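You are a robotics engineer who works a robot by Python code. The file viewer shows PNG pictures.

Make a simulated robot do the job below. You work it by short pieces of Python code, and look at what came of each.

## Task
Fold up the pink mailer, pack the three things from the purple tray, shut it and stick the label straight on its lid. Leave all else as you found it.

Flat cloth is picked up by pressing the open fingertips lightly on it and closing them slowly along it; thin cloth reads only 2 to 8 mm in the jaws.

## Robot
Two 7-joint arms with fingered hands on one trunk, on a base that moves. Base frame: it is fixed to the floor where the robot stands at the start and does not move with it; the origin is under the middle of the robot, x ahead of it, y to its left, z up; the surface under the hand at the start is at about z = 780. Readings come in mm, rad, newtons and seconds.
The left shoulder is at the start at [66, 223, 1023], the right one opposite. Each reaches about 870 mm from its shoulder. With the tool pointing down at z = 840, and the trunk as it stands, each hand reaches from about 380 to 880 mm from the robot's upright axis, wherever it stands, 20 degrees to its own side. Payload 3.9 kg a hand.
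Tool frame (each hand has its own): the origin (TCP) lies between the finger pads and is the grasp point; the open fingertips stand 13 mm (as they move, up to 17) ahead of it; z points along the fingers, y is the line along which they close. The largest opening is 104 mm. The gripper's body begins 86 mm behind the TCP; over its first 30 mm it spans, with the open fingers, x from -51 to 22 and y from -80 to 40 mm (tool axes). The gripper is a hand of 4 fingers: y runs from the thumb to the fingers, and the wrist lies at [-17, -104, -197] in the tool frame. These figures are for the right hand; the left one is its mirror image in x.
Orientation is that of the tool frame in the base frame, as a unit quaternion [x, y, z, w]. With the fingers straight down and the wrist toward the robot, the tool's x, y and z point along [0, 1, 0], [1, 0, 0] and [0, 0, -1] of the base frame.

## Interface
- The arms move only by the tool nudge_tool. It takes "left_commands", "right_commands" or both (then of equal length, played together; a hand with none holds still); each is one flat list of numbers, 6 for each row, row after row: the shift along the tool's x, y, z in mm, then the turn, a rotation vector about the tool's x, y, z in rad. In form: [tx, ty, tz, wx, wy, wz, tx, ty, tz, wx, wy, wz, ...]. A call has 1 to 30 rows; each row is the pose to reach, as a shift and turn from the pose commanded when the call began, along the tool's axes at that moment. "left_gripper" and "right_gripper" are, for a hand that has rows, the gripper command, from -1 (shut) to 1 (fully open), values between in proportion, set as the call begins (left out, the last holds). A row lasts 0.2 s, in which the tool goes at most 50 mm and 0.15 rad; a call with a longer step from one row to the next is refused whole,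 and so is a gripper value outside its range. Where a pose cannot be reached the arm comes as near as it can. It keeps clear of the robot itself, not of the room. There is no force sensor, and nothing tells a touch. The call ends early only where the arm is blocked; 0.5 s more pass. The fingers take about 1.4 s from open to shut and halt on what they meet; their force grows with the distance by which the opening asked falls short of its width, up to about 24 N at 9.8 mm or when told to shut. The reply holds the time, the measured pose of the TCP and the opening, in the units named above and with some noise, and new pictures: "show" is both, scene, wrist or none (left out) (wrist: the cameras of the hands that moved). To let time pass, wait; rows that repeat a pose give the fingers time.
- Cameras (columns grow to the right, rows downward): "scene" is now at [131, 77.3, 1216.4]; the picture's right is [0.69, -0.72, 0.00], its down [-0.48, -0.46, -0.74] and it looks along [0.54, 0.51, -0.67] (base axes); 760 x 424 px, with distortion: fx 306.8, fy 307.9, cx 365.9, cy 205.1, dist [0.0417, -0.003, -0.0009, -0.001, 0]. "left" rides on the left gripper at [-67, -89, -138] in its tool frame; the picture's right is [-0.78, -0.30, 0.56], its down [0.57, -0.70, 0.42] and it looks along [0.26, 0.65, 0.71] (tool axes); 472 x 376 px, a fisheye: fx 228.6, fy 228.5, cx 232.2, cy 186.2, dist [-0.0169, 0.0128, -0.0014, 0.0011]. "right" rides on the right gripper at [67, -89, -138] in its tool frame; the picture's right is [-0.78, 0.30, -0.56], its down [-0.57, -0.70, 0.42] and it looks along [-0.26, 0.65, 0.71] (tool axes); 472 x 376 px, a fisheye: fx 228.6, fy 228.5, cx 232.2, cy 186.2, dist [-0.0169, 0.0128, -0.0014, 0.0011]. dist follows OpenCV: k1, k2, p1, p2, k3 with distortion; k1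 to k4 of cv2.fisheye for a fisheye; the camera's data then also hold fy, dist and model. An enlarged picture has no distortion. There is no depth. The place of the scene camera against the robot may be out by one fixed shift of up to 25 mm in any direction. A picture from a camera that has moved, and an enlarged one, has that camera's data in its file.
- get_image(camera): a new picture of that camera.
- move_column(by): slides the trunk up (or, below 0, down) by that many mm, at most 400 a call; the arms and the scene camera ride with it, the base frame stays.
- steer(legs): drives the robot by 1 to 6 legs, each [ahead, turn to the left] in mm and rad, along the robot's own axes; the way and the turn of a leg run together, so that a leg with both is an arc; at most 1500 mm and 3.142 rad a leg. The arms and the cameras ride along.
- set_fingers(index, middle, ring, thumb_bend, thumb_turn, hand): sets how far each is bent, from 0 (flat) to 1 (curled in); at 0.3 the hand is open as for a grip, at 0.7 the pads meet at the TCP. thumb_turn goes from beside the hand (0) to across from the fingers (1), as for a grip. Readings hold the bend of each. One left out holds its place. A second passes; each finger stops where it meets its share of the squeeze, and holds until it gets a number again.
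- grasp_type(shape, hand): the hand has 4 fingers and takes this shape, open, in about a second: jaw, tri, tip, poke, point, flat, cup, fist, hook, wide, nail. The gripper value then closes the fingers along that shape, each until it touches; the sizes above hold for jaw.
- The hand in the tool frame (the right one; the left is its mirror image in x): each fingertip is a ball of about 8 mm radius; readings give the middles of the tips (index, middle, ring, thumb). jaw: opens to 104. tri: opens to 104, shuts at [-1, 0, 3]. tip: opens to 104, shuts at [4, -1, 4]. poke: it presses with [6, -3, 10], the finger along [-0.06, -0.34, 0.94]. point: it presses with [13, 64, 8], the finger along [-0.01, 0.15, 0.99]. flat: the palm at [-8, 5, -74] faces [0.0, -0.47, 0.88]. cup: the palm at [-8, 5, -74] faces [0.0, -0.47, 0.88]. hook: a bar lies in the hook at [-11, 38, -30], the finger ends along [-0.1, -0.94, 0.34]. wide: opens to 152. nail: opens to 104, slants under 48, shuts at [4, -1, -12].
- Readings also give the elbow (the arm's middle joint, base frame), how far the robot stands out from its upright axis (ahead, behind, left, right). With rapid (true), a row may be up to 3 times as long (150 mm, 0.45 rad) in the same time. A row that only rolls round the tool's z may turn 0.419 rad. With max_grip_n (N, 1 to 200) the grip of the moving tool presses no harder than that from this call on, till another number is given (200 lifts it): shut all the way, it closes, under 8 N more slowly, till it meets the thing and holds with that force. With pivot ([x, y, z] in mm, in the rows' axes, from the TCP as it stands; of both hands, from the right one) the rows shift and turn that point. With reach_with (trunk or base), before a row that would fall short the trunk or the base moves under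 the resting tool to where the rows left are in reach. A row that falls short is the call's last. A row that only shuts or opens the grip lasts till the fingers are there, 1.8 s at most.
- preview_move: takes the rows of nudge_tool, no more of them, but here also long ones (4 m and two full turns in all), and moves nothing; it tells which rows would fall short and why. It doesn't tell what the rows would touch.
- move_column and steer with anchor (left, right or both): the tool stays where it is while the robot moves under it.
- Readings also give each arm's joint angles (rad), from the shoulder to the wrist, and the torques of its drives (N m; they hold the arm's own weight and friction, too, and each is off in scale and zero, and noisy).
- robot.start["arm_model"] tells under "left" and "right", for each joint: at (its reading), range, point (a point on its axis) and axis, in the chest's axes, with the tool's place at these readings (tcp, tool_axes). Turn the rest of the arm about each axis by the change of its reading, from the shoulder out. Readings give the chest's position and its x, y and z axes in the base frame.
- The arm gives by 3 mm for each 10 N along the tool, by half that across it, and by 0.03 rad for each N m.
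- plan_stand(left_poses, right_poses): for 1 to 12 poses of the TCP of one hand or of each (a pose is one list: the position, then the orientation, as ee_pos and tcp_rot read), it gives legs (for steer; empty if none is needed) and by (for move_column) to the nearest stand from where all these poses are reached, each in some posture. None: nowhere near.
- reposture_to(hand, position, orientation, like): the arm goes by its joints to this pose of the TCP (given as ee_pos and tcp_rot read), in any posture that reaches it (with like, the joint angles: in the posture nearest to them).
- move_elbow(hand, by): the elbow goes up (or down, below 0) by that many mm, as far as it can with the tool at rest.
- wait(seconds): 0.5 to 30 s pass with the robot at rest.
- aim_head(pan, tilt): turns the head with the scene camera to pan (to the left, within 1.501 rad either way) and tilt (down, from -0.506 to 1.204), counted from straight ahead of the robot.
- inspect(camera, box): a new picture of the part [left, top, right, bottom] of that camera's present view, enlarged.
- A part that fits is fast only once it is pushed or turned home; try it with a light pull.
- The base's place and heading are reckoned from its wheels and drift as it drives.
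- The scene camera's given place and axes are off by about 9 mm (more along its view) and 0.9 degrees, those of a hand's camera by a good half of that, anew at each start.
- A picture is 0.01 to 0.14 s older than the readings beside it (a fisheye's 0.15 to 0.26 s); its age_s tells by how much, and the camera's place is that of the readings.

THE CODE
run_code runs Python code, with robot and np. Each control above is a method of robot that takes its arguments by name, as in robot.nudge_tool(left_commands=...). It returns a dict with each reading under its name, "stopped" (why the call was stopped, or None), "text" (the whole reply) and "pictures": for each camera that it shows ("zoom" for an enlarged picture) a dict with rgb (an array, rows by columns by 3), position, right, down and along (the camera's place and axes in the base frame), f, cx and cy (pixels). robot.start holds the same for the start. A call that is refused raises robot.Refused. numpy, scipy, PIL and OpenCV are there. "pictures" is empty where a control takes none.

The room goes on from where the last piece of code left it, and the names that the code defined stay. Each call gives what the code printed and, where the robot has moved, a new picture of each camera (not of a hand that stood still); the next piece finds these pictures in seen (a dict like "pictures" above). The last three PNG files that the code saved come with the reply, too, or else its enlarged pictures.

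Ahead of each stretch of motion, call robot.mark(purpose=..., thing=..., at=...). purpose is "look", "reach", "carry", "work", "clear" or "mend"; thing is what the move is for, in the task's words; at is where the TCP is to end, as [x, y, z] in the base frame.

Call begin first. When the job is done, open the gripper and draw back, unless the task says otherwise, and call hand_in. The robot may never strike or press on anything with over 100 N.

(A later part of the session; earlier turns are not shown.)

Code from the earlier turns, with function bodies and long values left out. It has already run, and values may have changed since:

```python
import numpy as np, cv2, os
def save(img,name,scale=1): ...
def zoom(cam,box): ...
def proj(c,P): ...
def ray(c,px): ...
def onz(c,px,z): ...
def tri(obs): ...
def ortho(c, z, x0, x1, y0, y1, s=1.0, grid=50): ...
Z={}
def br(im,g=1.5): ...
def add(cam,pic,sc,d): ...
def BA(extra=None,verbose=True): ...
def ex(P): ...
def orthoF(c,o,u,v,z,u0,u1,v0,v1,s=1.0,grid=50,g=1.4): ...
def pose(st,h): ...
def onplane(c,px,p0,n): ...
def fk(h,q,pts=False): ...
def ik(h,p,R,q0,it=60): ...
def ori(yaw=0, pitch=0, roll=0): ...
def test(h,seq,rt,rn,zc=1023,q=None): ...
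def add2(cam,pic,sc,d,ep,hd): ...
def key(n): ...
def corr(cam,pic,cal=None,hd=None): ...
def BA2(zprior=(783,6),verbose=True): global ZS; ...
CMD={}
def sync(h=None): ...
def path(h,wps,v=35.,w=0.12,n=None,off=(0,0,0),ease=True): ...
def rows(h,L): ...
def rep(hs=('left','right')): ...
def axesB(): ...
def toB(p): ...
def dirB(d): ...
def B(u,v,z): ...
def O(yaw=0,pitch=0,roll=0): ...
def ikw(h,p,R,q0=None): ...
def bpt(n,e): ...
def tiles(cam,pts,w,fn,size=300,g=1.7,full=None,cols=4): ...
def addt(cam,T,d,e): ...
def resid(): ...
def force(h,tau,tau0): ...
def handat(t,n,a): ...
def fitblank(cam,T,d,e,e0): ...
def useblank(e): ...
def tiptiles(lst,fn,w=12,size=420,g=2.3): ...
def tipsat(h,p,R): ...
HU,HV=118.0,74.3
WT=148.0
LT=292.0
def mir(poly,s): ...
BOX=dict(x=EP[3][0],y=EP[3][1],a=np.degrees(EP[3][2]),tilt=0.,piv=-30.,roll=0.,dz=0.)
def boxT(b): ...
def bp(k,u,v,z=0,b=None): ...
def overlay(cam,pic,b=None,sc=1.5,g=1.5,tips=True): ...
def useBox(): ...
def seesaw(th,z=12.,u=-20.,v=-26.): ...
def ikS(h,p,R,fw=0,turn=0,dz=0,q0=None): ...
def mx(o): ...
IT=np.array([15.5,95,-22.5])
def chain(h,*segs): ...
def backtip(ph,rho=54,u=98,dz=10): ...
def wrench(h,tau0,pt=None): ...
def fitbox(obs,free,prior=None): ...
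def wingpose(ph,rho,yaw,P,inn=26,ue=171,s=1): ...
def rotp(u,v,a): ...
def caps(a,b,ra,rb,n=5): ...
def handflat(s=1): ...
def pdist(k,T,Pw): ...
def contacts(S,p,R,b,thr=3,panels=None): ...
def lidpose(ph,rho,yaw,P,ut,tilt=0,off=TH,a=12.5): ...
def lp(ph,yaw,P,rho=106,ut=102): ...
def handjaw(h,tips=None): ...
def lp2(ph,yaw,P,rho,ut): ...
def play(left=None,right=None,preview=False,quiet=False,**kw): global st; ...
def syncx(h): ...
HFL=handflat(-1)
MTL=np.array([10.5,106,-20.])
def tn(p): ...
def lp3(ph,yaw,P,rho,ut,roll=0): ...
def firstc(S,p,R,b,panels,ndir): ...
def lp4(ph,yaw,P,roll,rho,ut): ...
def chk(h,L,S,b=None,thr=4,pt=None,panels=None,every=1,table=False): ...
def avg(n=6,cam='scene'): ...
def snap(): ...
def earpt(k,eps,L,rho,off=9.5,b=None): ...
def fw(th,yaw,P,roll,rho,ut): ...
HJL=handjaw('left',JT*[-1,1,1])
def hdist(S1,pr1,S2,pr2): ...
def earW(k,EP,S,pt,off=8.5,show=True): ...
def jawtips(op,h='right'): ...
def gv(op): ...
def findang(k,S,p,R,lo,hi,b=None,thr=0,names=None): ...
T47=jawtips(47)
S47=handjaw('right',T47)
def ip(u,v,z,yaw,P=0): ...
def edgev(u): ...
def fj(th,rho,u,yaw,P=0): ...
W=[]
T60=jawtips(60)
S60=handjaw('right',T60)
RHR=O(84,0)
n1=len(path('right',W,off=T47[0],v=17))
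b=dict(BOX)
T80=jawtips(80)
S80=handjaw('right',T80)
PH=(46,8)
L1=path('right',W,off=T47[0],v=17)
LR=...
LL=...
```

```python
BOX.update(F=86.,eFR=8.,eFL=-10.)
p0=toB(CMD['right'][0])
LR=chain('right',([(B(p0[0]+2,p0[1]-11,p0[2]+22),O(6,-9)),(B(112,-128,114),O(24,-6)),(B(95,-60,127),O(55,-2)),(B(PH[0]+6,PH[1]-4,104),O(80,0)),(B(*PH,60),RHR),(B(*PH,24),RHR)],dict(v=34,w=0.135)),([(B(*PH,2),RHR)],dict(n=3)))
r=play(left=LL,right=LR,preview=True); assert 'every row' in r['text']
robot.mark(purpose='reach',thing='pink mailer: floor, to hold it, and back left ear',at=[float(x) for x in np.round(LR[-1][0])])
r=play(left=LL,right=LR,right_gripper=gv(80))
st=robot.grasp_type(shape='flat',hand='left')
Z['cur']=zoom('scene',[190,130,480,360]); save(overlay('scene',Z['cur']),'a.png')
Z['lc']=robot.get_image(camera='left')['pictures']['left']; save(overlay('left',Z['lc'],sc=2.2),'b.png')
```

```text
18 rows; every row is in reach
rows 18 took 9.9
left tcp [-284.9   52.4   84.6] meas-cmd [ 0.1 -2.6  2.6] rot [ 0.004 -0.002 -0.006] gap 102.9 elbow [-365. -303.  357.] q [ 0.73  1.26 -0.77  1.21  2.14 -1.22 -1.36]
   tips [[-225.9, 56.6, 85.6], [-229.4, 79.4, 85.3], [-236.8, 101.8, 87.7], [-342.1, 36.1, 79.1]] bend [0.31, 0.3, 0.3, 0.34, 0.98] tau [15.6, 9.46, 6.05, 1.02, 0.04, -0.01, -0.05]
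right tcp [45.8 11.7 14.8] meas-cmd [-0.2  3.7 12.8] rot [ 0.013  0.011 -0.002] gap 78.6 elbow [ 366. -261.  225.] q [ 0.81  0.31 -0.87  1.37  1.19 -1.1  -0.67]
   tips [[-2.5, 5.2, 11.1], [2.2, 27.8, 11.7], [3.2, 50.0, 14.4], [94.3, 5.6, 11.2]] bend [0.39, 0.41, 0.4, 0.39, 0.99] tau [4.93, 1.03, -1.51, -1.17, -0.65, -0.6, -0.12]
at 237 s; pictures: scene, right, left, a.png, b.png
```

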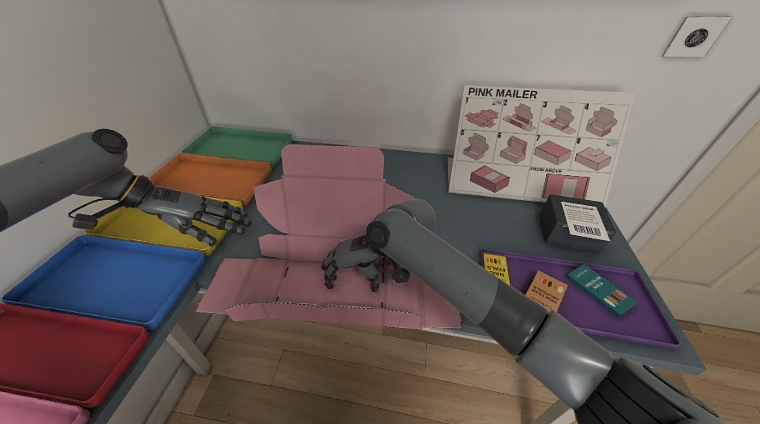

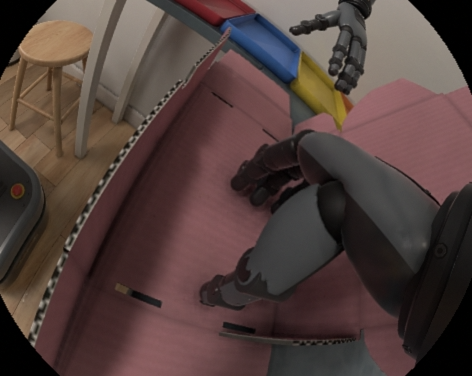

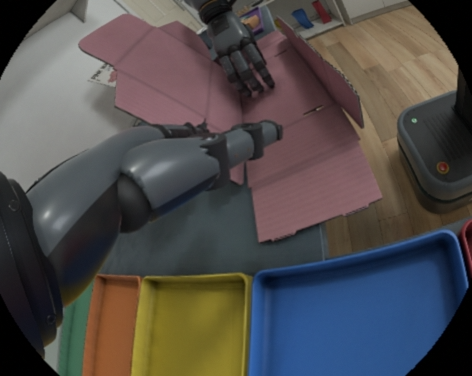

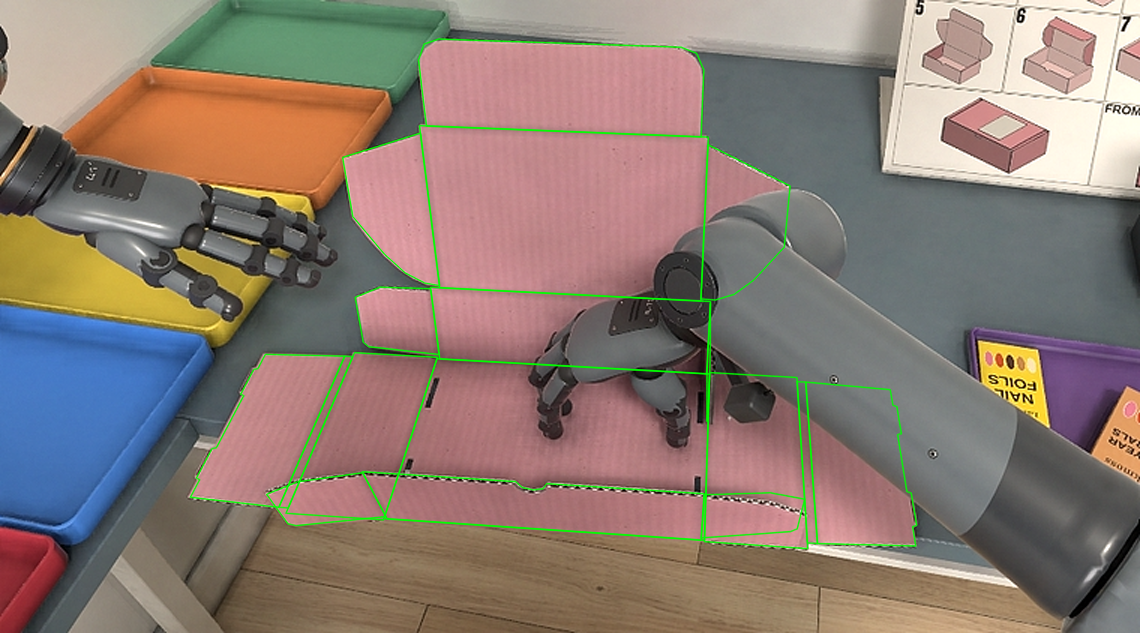

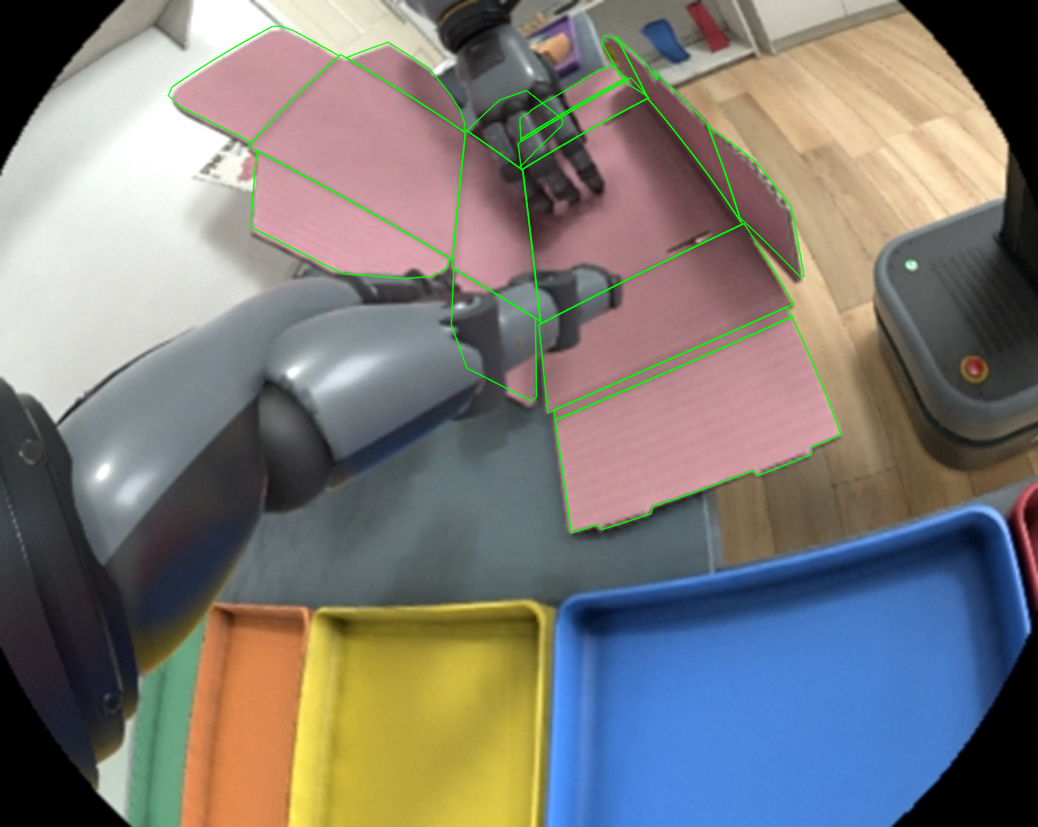

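```python
BOX.update(eFR=-8.); ITL=IT*[-1,1,1]
W0=[(B(-200,116,48),O(-74,0)),(B(-170,110,25),O(-73,2))]
W1=earW('eBL',[(12,57,19,-68,5,0),(30,58,19,-63,8,0)],HFL,ITL)
W2=earW('eBL',[(48,62,24,-58,10,0),(68,61,24,-56,10,0),(90,59,22,-52,11,0),(110,57,19,-46,12,0),(127,55,16,-41,13,0),(143,54,13,-37,14,0)],HFL,MTL)
W3=earW('eBL',[(128,56,12,-38,14,0),(110,59,11,-38,13,0),(92,62,11,-38,12,0),(70,62,14,-38,11,0)],HFL,MTL)
toM=lambda W,pt:[(p-R@pt+R@MTL,R) for p,R in W]
LL=chain('left',(toM(W0,ITL),dict(off=MTL,v=32)),(toM(W1,ITL)+W2,dict(off=MTL,v=17)))
chk('left',LL[:7],HFL,None,8,ITL)
print([round(min(toB(p+R@c)[2]-r for n,c,r in HFL if toB(p+R@c)[0]<-270)) for p,R in LL[:12]])
r=play(left=LL,preview=True)
```

```text
12 [-173.   77.   22.] e0 [ 0.56  1.04 -0.58  1.24  1.68 -1.17 -1.12] [-342. -305.  293.] (155, 'index', 'middle') {'index-eBL': -7.1}
30 [-171.   59.   26.] e0 [ 0.43  1.12 -0.52  1.47  1.58 -1.13 -0.9 ] [-362. -336.  296.] (147, 'index', 'middle') {'index-eBL': -3.9}
48 [-165.   42.   36.] e0 [ 0.42  1.44 -0.74  1.8   1.68 -0.87 -0.64] [-397. -367.  369.] (132, 'index', 'middle') {'middle-eBL': -1.5}
68 [-148.   29.   39.] e0 [ 0.3   1.44 -0.64  1.91  1.57 -0.87 -0.51] [-401. -382.  363.] (116, 'index', 'middle') {'middle-eBL': -1.5}
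90 [-126.   22.   38.] e0 [ 0.27  1.43 -0.63  2.01  1.42 -0.86 -0.28] [-401. -387.  358.] (94, 'index', 'middle') {'middle-eBL': -1.5}
110 [-106.   24.   35.] e0 [ 0.27  1.39 -0.66  2.08  1.24 -0.88 -0.02] [-399. -384.  348.] (73, 'index', 'middle') {'middle-eBL': -1.5}
127 [-90.  30.  30.] e0 [ 0.31  1.34 -0.71  2.11  1.11 -0.92  0.16] [-393. -376.  335.] (55, 'index', 'middle') {'middle-eBL': -1.5}
143 [-78.  38.  25.] e0 [ 0.37  1.29 -0.78  2.1   1.03 -0.97  0.3 ] [-385. -363.  325.] (41, 'index', 'middle') {'middle-eBL': -1.5}
128 [-89.  28.  27.] e0 [ 0.54  1.45 -1.02  2.14  1.09 -0.81  0.34] [-394. -356.  375.] (54, 'index', 'middle') {'middle-eBL': -1.5}
110 [-105.   20.   28.] e0 [ 0.42  1.49 -0.92  2.16  1.1  -0.78  0.3 ] [-400. -374.  377.] (71, 'index', 'middle') {'middle-eBL': -1.5}
92 [-123.   16.   28.] e0 [ 0.33  1.52 -0.83  2.15  1.13 -0.74  0.24] [-405. -388.  381.] (89, 'index', 'middle') {'middle-eBL': -1.5}
70 [-146.   24.   30.] e0 [ 0.27  1.53 -0.76  2.11  1.21 -0.71  0.14] [-407. -395.  383.] (108, 'index', 'middle') {'middle-eBL': -1.5}
0 [-200   85   94] e0 q4 1.01 el [-330 -281  307] {}
1 [-202  103   73] e0 q4 0.79 el [-301 -252  306] {}
2 [-201  114   53] e0 q4 0.55 el [-270 -225  313] {}
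3 [-191  116   37] e0 q4 0.59 el [-267 -228  304] {}
4 [-170  110   25] e0 q4 0.82 el [-285 -250  285] {'index-eBL': 2.2}
5 [-172  100   23] e0 q4 0.98 el [-304 -271  280] {'index-eBL': -5.2}
6 [-173   88   22] e0 q4 1.12 el [-322 -291  278] {'index-eBL': -8.6}
[131, 112, 99, 89, 85, 85, 86, 89, 101, 107, 121, 134]
19 rows; every row is in reach
at 237 s; pictures: scene
```

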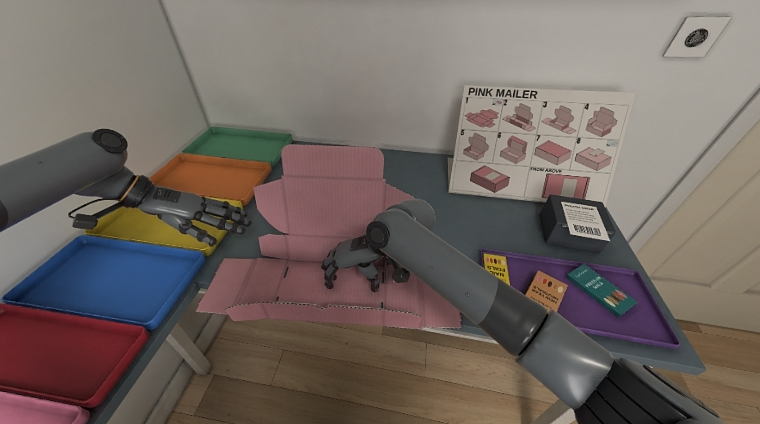

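```python
W0=[(B(-200,116,50),O(-74,0)),(B(-170,111,28),O(-73,2))]
W1=earW('eBL',[(12,57,24,-68,5,0),(30,58,25,-63,8,0)],HFL,ITL,show=False)
L1=chain('left',(toM(W0,ITL),dict(off=MTL,v=32)),(toM(W1,ITL)+W2,dict(off=MTL,v=17)))
r=play(left=L1,preview=True); assert 'every row' in r['text']
robot.mark(purpose='work',thing='pink mailer: back left ear',at=[float(x) for x in np.round(L1[-1][0])])
r=play(left=L1)
BOX.update(eBL=141.)
Z['cur']=zoom('scene',[220,130,440,340]); save(overlay('scene',Z['cur']),'a.png')
Z['rz']=zoom('right',[180,0,400,200]); save(overlay('right',Z['rz'],sc=2),'b.png')
T47L=jawtips(47,'left'); S47L=handjaw('left',T47L)
WS1=earW('eFL',[(-22,58,18,24,-8,-4),(5,58,17,25,-8,-6),(35,59,17,27,-8,-10),(65,59,17,30,-9,-14),(92,58,17,32,-9,-16)],S47L,T47L[3],9.5)
for (p,R),e_ in zip(WS1,[-22,5,35,65,92]): print(findang('eFL',S47L,p-R@T47L[3],R,-40,170,dict(BOX),names=['thumb']))
```

```text
19 rows; every row is in reach
rows 19 took 4.3
left tcp [-137.2  -54.9   32.8] meas-cmd [-2.3 -0.7  1.3] rot [ 0.004 -0.    -0.003] gap 0.1 elbow [-388. -337.  373.] q [ 0.64  1.44 -1.09  2.13  1.08 -0.82  0.4 ]
   tips [[-65.7, 13.6, 33.8], [-82.1, 35.8, 27.3], [-107.6, 48.6, 32.6], [-64.3, -27.4, 63.5]] bend [0.0, 0.02, 0.0, 0.33, 0.01] tau [11.76, 6.82, 6.28, 2.82, -1.13, 0.49, 0.0]
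-22 [-165. -107.   19.] e0 [-0.14  1.17 -0.63  2.27 -0.07 -1.19  1.64] [-386. -461.  268.] (168, 'index', 'middle') {'thumb-eFL': -1.5}
5 [-174.  -81.   19.] e0 [-0.17  1.01 -0.49  2.19 -0.04 -1.15  1.48] [-364. -472.  231.] (163, 'cam', 'index') {'thumb-eFL': -1.5}
35 [-170.  -51.   22.] e0 [-0.14  0.86 -0.42  2.11 -0.03 -1.13  1.39] [-339. -467.  200.] (148, 'cam', 'index') {'thumb-eFL': -1.5}
65 [-151.  -27.   23.] e0 [-0.1   0.68 -0.39  2.05 -0.1  -1.13  1.35] [-301. -461.  167.] (129, 'cam', 'index') {'thumb-eFL': -1.5}
92 [-125.  -17.   24.] e0 [-0.08  0.53 -0.38  2.01 -0.19 -1.16  1.31] [-263. -457.  143.] (106, 'thumb', 'middle') {'thumb-eFL': -3.9}
(np.float64(-21.0), {('thumb', 'eFL'): (-0.5, [-173, -92, -12])})
(np.float64(6.0), {('thumb', 'eFL'): (-0.5, [-173, -91, -12])})
(np.float64(36.0), {('thumb', 'eFL'): (-0.5, [-174, -91, -12])})
(np.float64(66.0), {('thumb', 'eFL'): (-0.5, [-174, -91, -12])})
(np.float64(97.0), {('thumb', 'eFL'): (-0.3, [-156, -141, -16])})
at 241 s; pictures: scene, right, left, a.png, b.png
```

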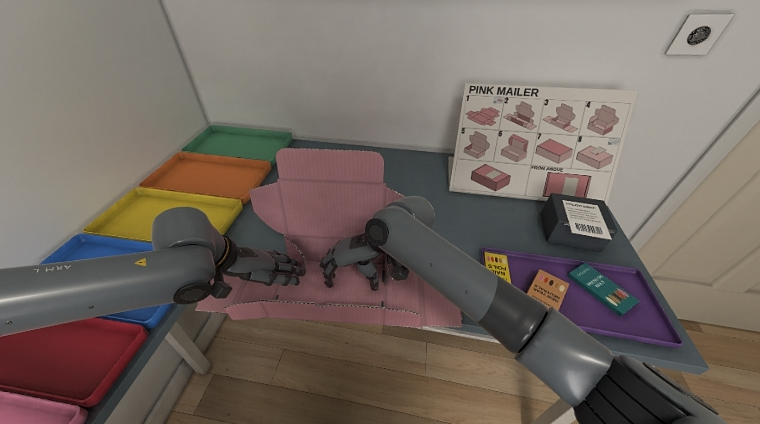

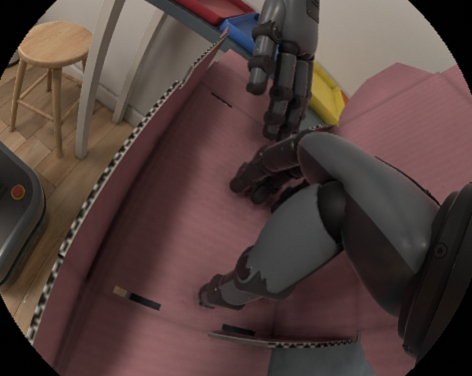

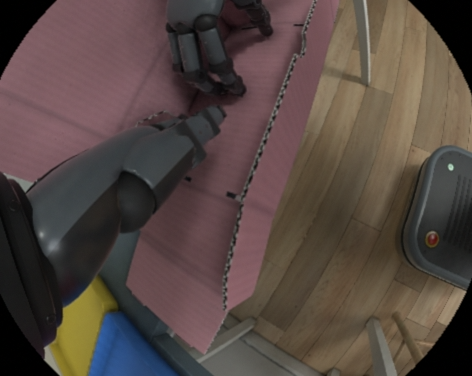

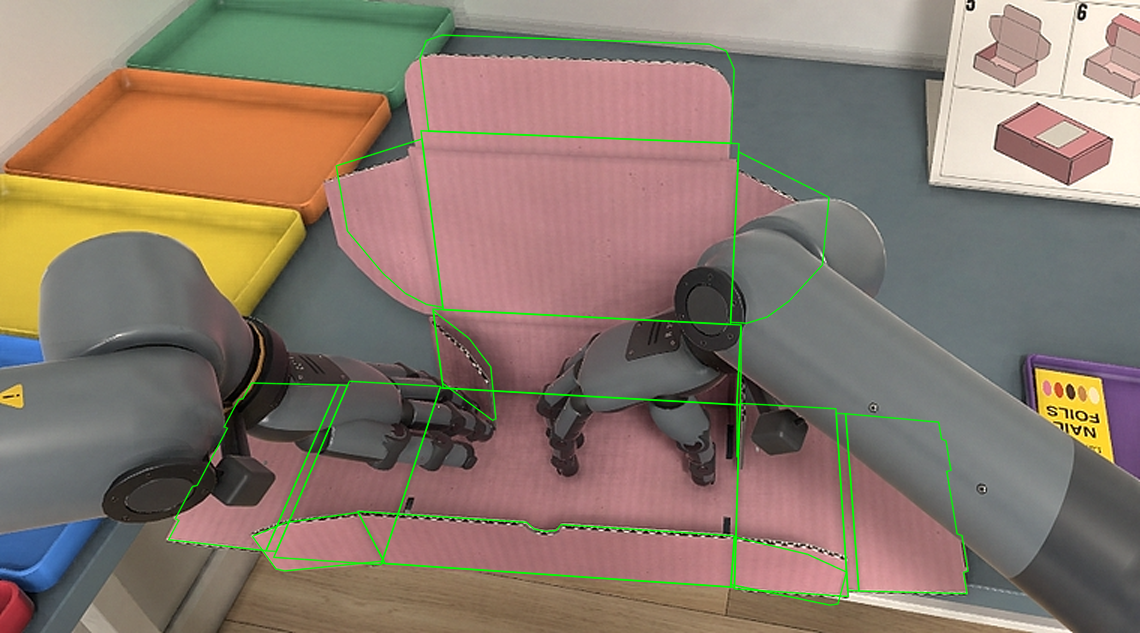

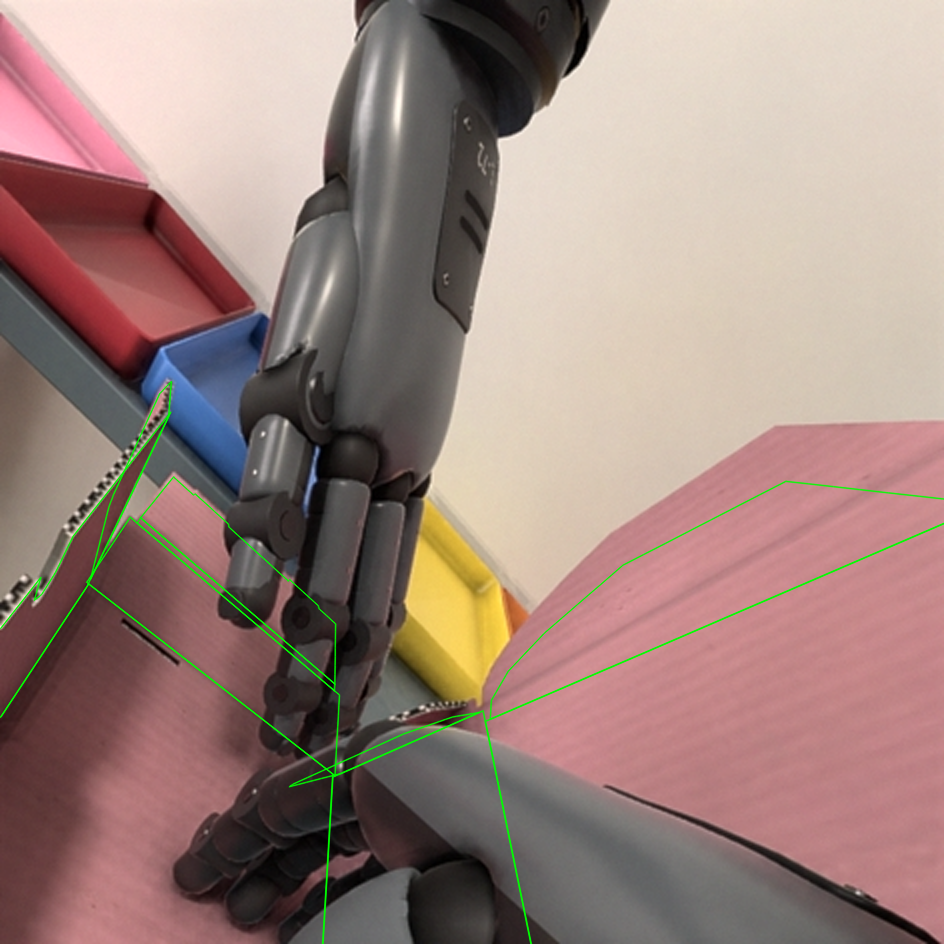

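```python
ES1=[(-24,58,19,2,-8,-3),(5,58,17,6,-8,-6),(35,59,17,14,-8,-10),(62,59,17,22,-9,-15),(88,58,17,28,-9,-18)]
WS1=earW('eFL',ES1,S47L,T47L[3],9.5)
Rs=WS1[0][1]; ps=B(*toB(WS1[0][0]-Rs@T47L[3])[:2],98)
LL=chain('left',(W3,dict(off=MTL,v=20)),([(B(-205,-62,62),O(-26,6)),(ps,Rs)],dict(v=30,w=0.135)))
b=dict(BOX); b.update(eBL=80.)
chk('left',LL,HFL,b,8,MTL,panels=['F','eFL','wL','lid','Bk'])
r=play(left=LL,preview=True); assert 'every row' in r['text']
robot.mark(purpose='reach',thing='pink mailer: front left ear',at=[float(x) for x in np.round(WS1[0][0]-Rs@T47L[3])])
r=play(left=LL,quiet=True)
st=robot.grasp_type(shape='jaw',hand='left'); rep()
BOX.update(eBL=80.)
Z['cur']=zoom('scene',[220,130,440,340]); save(overlay('scene',Z['cur']),'a.png')
Z['lc']=robot.get_image(camera='left')['pictures']['left']; save(overlay('left',Z['lc'],sc=2.2),'b.png')
```

```text
-24 [-164. -109.   20.] e0 [-0.08  1.44 -0.72  2.26 -0.03 -0.79  1.57] [-410. -443.  340.] (144, 'index', 'middle') {'thumb-eFL': -1.5}
5 [-174.  -81.   19.] e0 [-0.1   1.34 -0.63  2.19  0.07 -0.78  1.5 ] [-404. -445.  316.] (149, 'index', 'middle') {'thumb-eFL': -1.5}
35 [-170.  -51.   22.] e0 [-0.08  1.17 -0.55  2.12  0.12 -0.87  1.45] [-386. -444.  270.] (149, 'index', 'middle') {'thumb-eFL': -1.5}
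62 [-153.  -29.   23.] e0 [-0.08  0.93 -0.47  2.06  0.03 -0.96  1.43] [-351. -450.  214.] (136, 'thumb', 'middle') {'thumb-eFL': -1.5}
88 [-129.  -18.   24.] e0 [-0.08  0.7  -0.42  2.03 -0.08 -1.05  1.39] [-305. -454.  170.] (110, 'thumb', 'middle') {'thumb-eFL': -1.5}
0 [-88  29  26] e0 q4 2.15 el [-395 -356  368] {}
1 [-102   21   27] e0 q4 2.17 el [-401 -373  370] {}
2 [-119   16   28] e0 q4 2.17 el [-405 -388  375] {}
3 [-134   20   29] e0 q4 2.14 el [-407 -395  374] {}
4 [-146   24   30] e0 q4 2.11 el [-408 -399  373] {}
5 [-155   32   47] e0 q4 2.15 el [-410 -408  379] {}
6 [-165   38   67] e0 q4 2.19 el [-413 -418  388] {}
7 [-175   41   84] e0 q4 2.24 el [-414 -428  400] {}
8 [-181   40  102] e0 q4 2.29 el [-415 -435  413] {}
9 [-183   36  116] e0 q4 2.34 el [-415 -438  421] {}
10 [-183   30  126] e0 q4 2.38 el [-415 -442  413] {}
11 [-181   24  132] e0 q4 2.42 el [-416 -449  387] {}
12 rows; every row is in reach
left tcp [-166.   -78.2   99.5] meas-cmd [-0.5  0.1  1.5] rot [ 0.003  0.001 -0.002] gap 98.2 elbow [-411. -421.  446.] q [ 0.17  1.79 -0.88  2.43  0.09 -0.74  1.78]
   tips [[-154.9, -17.5, 106.8], [-179.4, -17.0, 103.4], [-202.5, -15.8, 107.9], [-152.0, -128.5, 89.4]] bend [0.29, 0.29, 0.27, 0.34, 0.91] tau [7.31, 7.91, 5.22, 2.95, -1.01, -0.12, -0.01]
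right tcp [46.  12.7 13.2] meas-cmd [-0.   4.7 11.2] rot [ 0.009  0.012 -0.006] gap 82.0 elbow [ 367. -259.  223.] q [ 0.82  0.31 -0.87  1.37  1.19 -1.11 -0.65]
   tips [[-0.7, 7.9, 9.0], [0.2, 28.0, 11.1], [3.5, 51.2, 12.7], [95.7, 6.8, 9.6]] bend [0.4, 0.39, 0.4, 0.38, 0.99] tau [4.58, 1.94, -1.4, -0.7, -0.86, -0.99, -0.17]
at 245 s; pictures: scene, left, a.png, b.png
```

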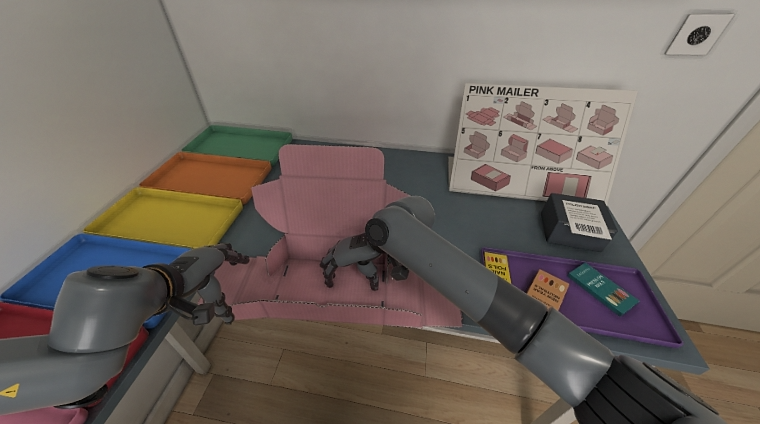

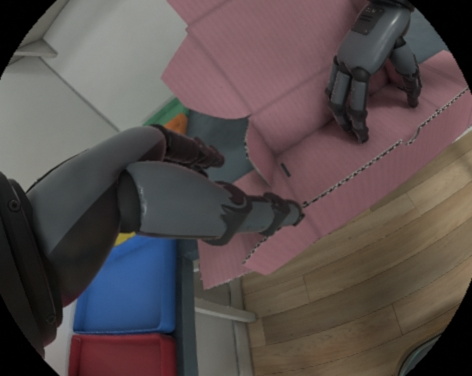

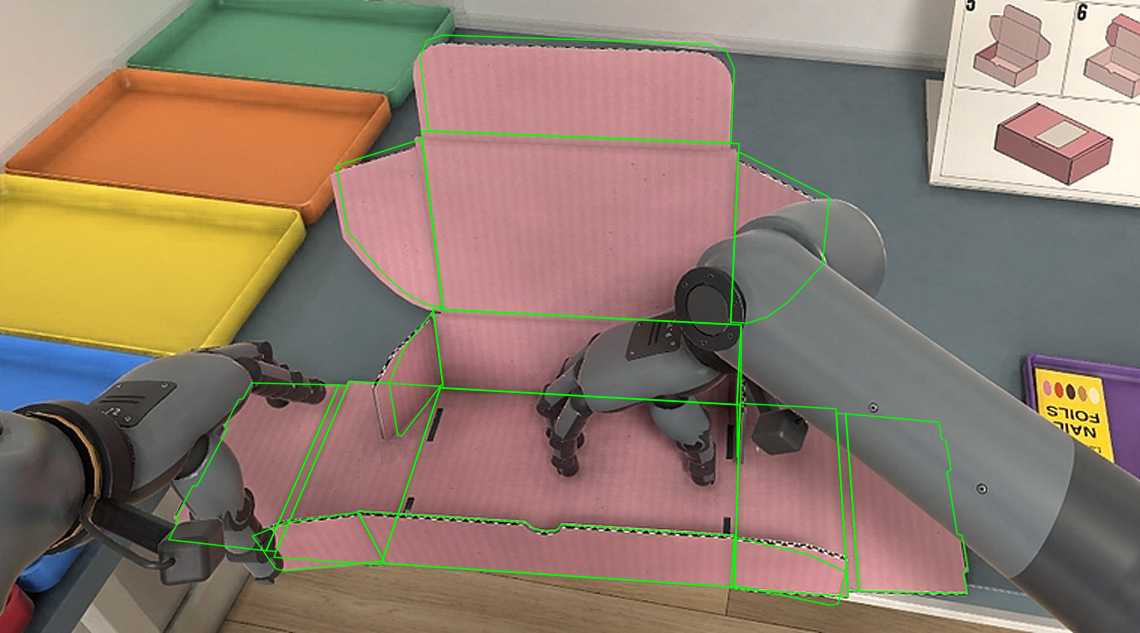

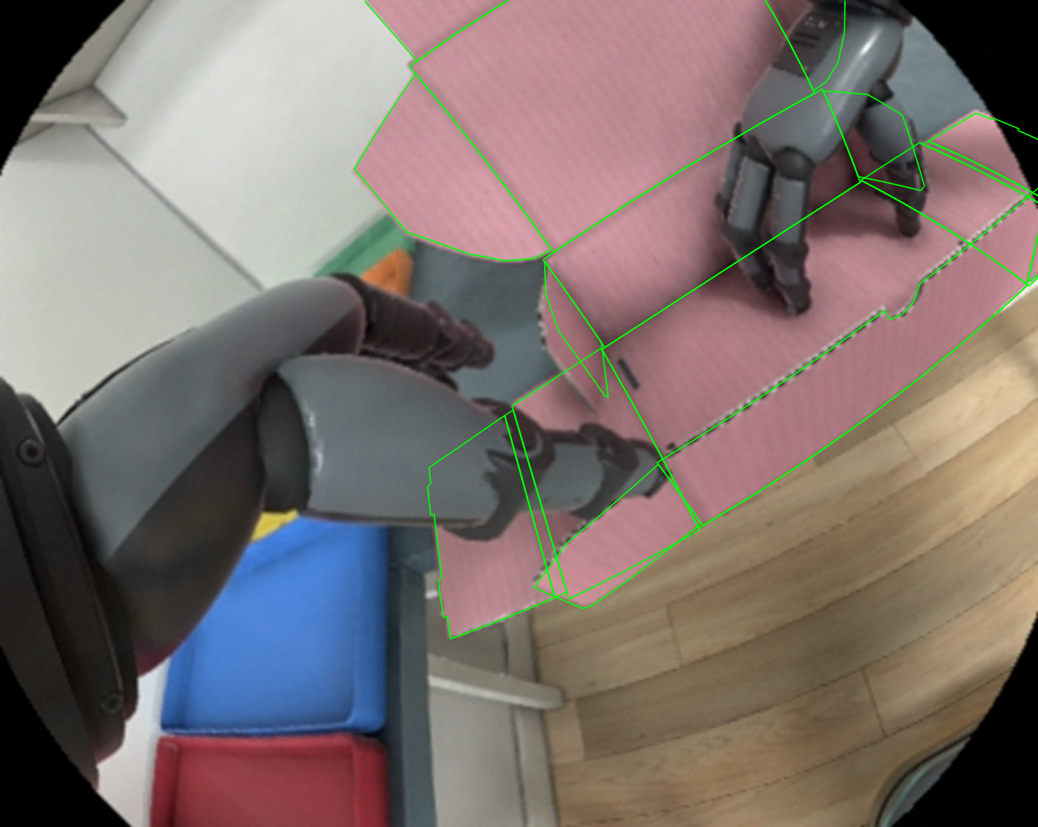

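```python
BOX.update(eBL=70.,Bk=79.)
LL=chain('left',([(WS1[0][0]+[0,0,25.],WS1[0][1]),WS1[0]],dict(off=T47L[3],v=26)),(WS1[1:],dict(off=T47L[3],v=17)))
for p,R in LL[3::2]: print(np.round(toB(p+R@T47L[3])),{k:v[0] for k,v in contacts(S47L,p,R,BOX,8,['eBL','oL','iL','wL','F']).items() if k[1]!='table'})
r=play(left=LL,preview=True); assert 'every row' in r['text']
robot.mark(purpose='work',thing='pink mailer: front left ear',at=[float(x) for x in np.round(LL[-1][0])])
r=play(left=LL,left_gripper=gv(47))
BOX.update(eFL=88.)
Z['cur']=zoom('scene',[200,160,400,340]); save(overlay('scene',Z['cur']),'a.png')
Z['lc']=robot.get_image(camera='left')['pictures']['left']; save(overlay('left',Z['lc'],sc=2.2),'b.png')
```

```text
[-164. -109.   20.] {}
[-174.  -85.   19.] {}
[-171.  -53.   21.] {}
[-152.  -28.   23.] {}
[-129.  -18.   24.] {('index', 'eBL'): 7.6}
12 rows; every row is in reach
rows 12 took 3.6
left tcp [-146.3    7.5   36. ] meas-cmd [-1.6 -0.8  1.4] rot [ 0.003  0.001 -0.006] gap 46.2 elbow [-382. -383.  293.] q [ 0.24  1.23 -0.91  2.06 -0.02 -0.98  1.99]
   tips [[-151.5, 39.4, 40.5], [-169.0, 31.3, 34.0], [-188.2, 21.9, 31.0], [-131.3, -18.8, 28.2]] bend [0.53, 0.52, 0.52, 0.52, 1.0] tau [9.61, 7.0, 5.79, 5.66, -1.51, 0.09, 0.09]
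at 249 s; pictures: scene, left, a.png, b.png
```

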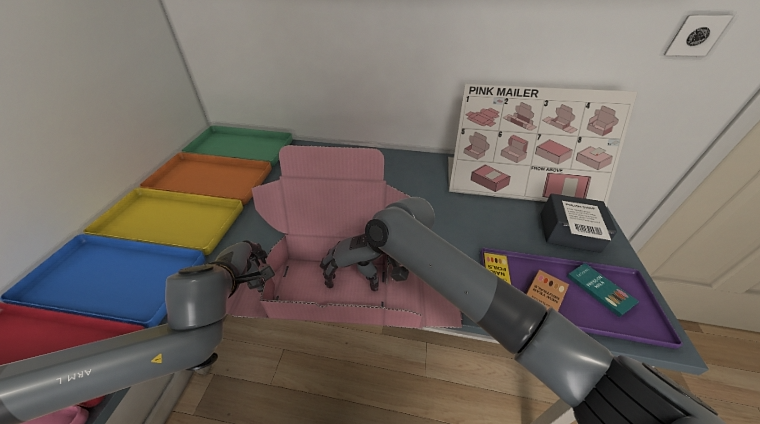

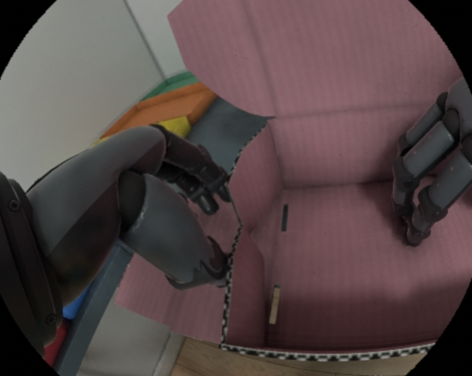

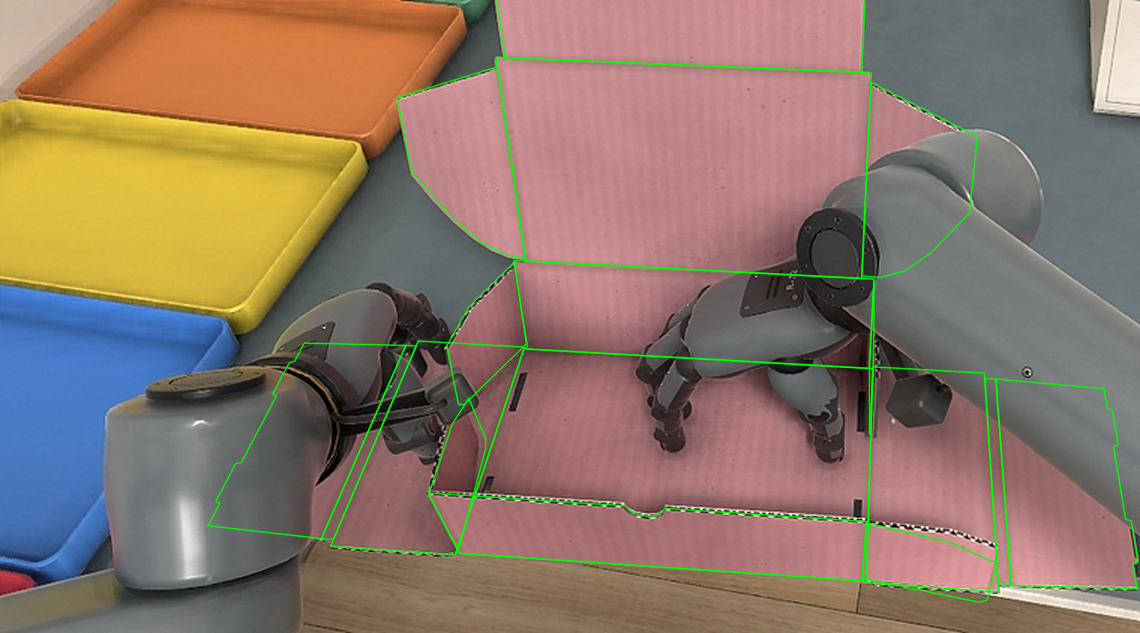

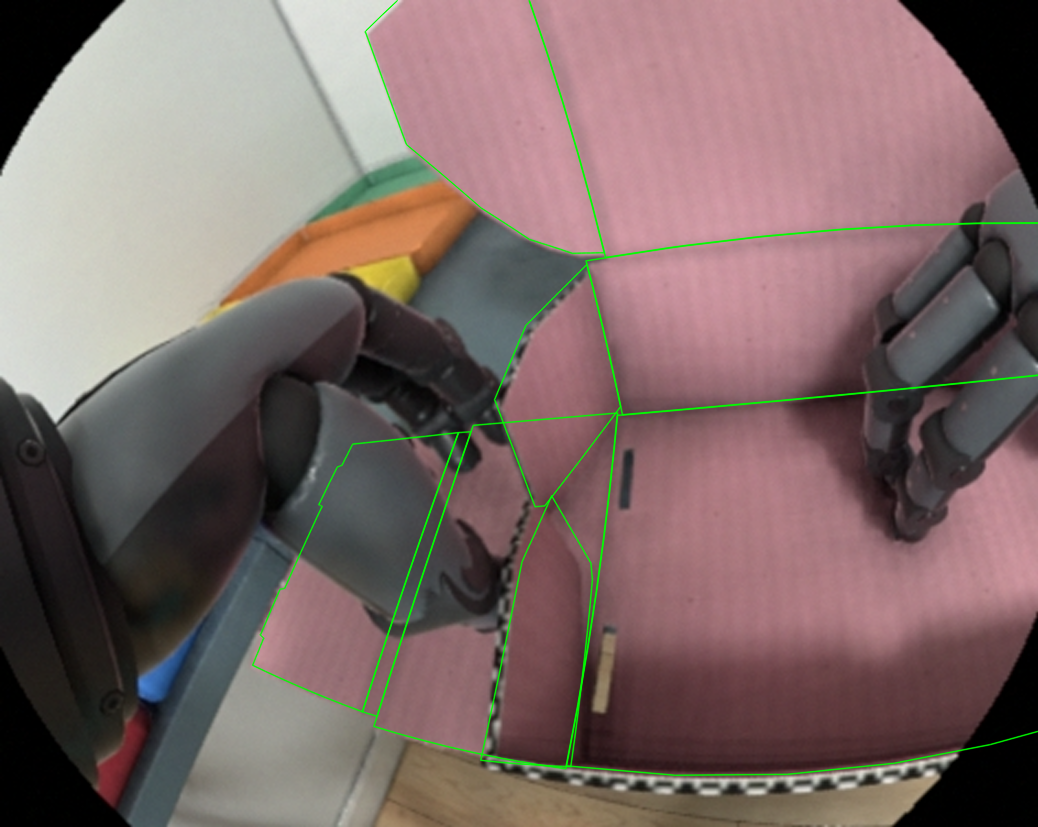

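```python
I47=T47L[0]
def ipl(u,v,z,yaw,P=0,rl=0): return (B(u,v,z),O(yaw,P,rl))
WA=[ipl(-178,32,40,22,-10,-13),ipl(-203,5,40,14,-12,-8),ipl(-205,-38,39,6,-16,-5),ipl(-180,-58,38,2,-17,-5)]
WB=[ipl(-163,-42,38,1,-14,-6),ipl(-145,-27,39,0,-8,-6),ipl(-122,-22.5,40,0,-2,-4),ipl(-100,-22.3,41,0,0,0),ipl(-81,-22.3,40,0,0,0)]
LL=chain('left',(WA,dict(off=I47,v=26)),(WB,dict(off=I47,v=16)))
q=None
for i,(p,R) in enumerate(LL):
    q,e,er,el=ikw('left',p,R,q); b=dict(BOX); b.update(F=87.)
    fa=findang('eFL',S47L,p,R,-30,170,b)
    print(i,np.round(toB(p+R@I47)),np.round(toB(p+R@T47L[3])),round(q[3],2),fa and (fa[0],[(k[0],v[1]) for k,v in fa[1].items()]),{k_[0]+'-'+k_[1]:float(v_[0]) for k_,v_ in contacts(S47L,p,R,b,4,['F','eBL','wL','oL','iL']).items() if k_[1]!='table'},hdist(S47L,(p,R),handjaw('right'),pose(st,'right'))[0])
r=play(left=LL,preview=True)
```

```text
0 [-166.   38.   39.] [-149.  -23.   27.] 2.07 (np.float64(69.0), [('thumb', [-177, -96, -12])]) {} 130
1 [-183.   28.   40.] [-170.  -33.   28.] 2.09 (np.float64(48.0), [('thumb', [-183, -97, -12])]) {} 153
2 [-200.   12.   40.] [-192.  -51.   27.] 2.12 (np.float64(20.0), [('thumb', [-194, -110, -7])]) {} 171
3 [-207.  -12.   40.] [-204.  -74.   25.] 2.16 None {} 182
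4 [-206.  -35.   39.] [-208.  -97.   23.] 2.18 None {} 187
5 [-196.  -48.   39.] [-201. -110.   21.] 2.2 None {} 183
6 [-180.  -58.   38.] [-187. -119.   20.] 2.22 (np.float64(25.0), [('index', [-182, -108, -11])]) {} 172
7 [-173.  -51.   38.] [-181. -113.   21.] 2.22 (np.float64(33.0), [('index', [-177, -108, -10])]) {} 163
8 [-165.  -43.   38.] [-173. -105.   23.] 2.22 (np.float64(44.0), [('index', [-174, -108, -11])]) {} 152
9 [-155.  -34.   38.] [-164.  -97.   26.] 2.23 (np.float64(58.0), [('index', [-172, -108, -11])]) {} 139
10 [-144.  -26.   39.] [-153.  -90.   31.] 2.24 (np.float64(72.0), [('index', [-172, -108, -11])]) {} 125
11 [-130.  -23.   40.] [-139.  -87.   36.] 2.26 (np.float64(87.0), [('index', [-171, -130, -12])]) {} 110
12 [-115.  -22.   40.] [-125.  -86.   40.] 2.26 (np.float64(102.0), [('index', [-171, -130, -11])]) {'thumb-F': 1.7} 96
13 [-102.  -22.   41.] [-111.  -86.   42.] 2.26 (np.float64(116.0), [('index', [-173, -131, -12])]) {'thumb-F': -2.9} 84
14 [-91. -22.  41.] [-100.  -86.   42.] 2.26 (np.float64(125.0), [('index', [-174, -109, -10])]) {'thumb-F': -2.9} 73
15 [-81. -22.  40.] [-90. -86.  41.] 2.25 (np.float64(133.0), [('index', [-179, -109, -11])]) {'thumb-F': -2.9} 65
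16 rows; every row is in reach
at 249 s; pictures: scene
```

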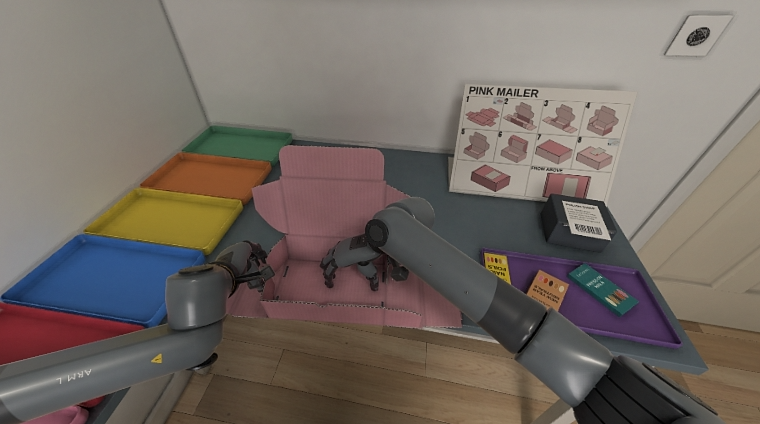

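```python
r=play(left=LL[:6],quiet=True)
BOX.update(eFL=38.)
Z['lc']=robot.get_image(camera='left')['pictures']['left']; save(overlay('left',Z['lc'],sc=2.2),'b.png')
```

```text
at 251 s; pictures: scene, left, b.png
```

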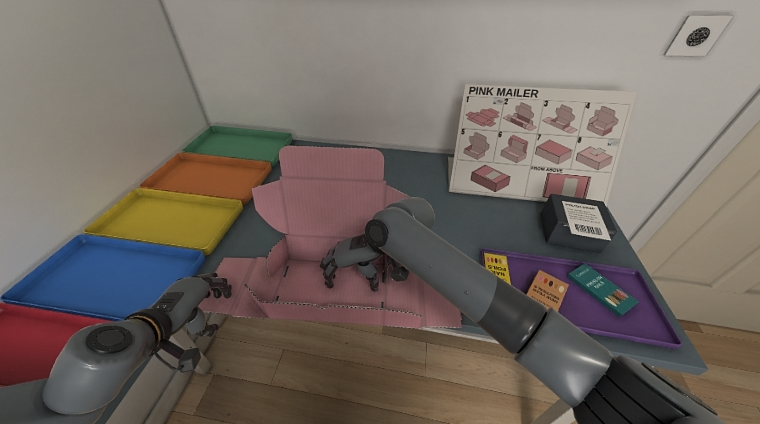

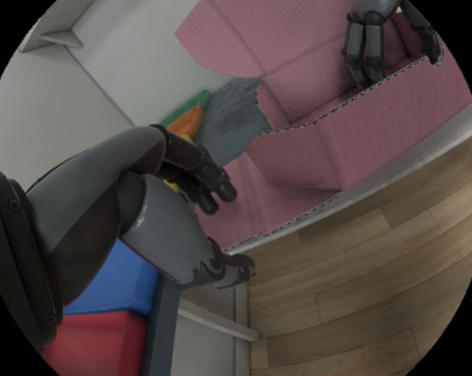

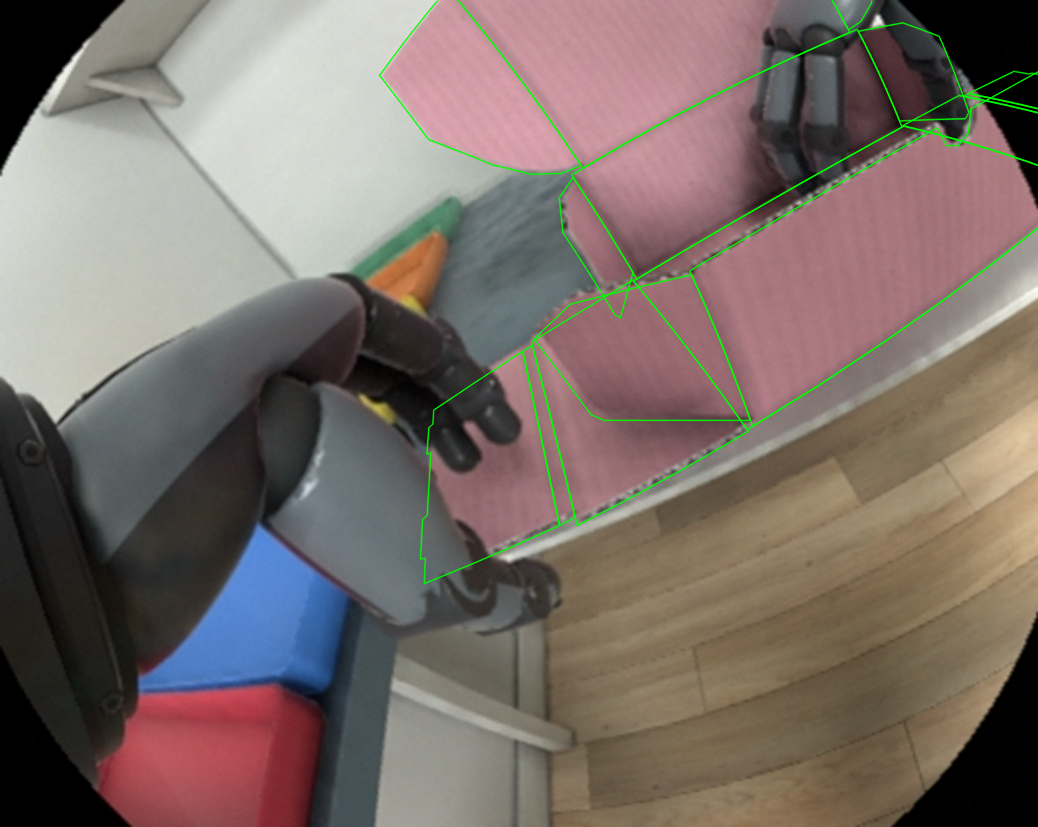

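```python
r=play(left=LL[6:])
BOX.update(eFL=132.,F=88.)
Z['lc']=robot.get_image(camera='left')['pictures']['left']; save(overlay('left',Z['lc'],sc=2.2),'b.png')
Z['rz']=zoom('right',[100,0,320,200]); save(overlay('right',Z['rz'],sc=2),'a.png')
```

```text
rows 10 took 2.6
left tcp [-91.6 -54.   47.4] meas-cmd [-1.3 -0.1 -0.1] rot [ 0.004 -0.002 -0.001] gap 47.5 elbow [-389. -352.  331.] q [ 0.46  1.32 -1.09  2.27  0.3  -1.07  1.46]
   tips [[-81.1, -21.8, 43.5], [-102.3, -23.1, 43.6], [-123.6, -23.0, 47.3], [-91.3, -86.8, 44.5]] bend [0.51, 0.52, 0.52, 0.51, 1.0] tau [10.14, 5.94, 5.67, 5.75, -1.63, 0.23, 0.11]
at 253 s; pictures: scene, left, b.png, a.png
```

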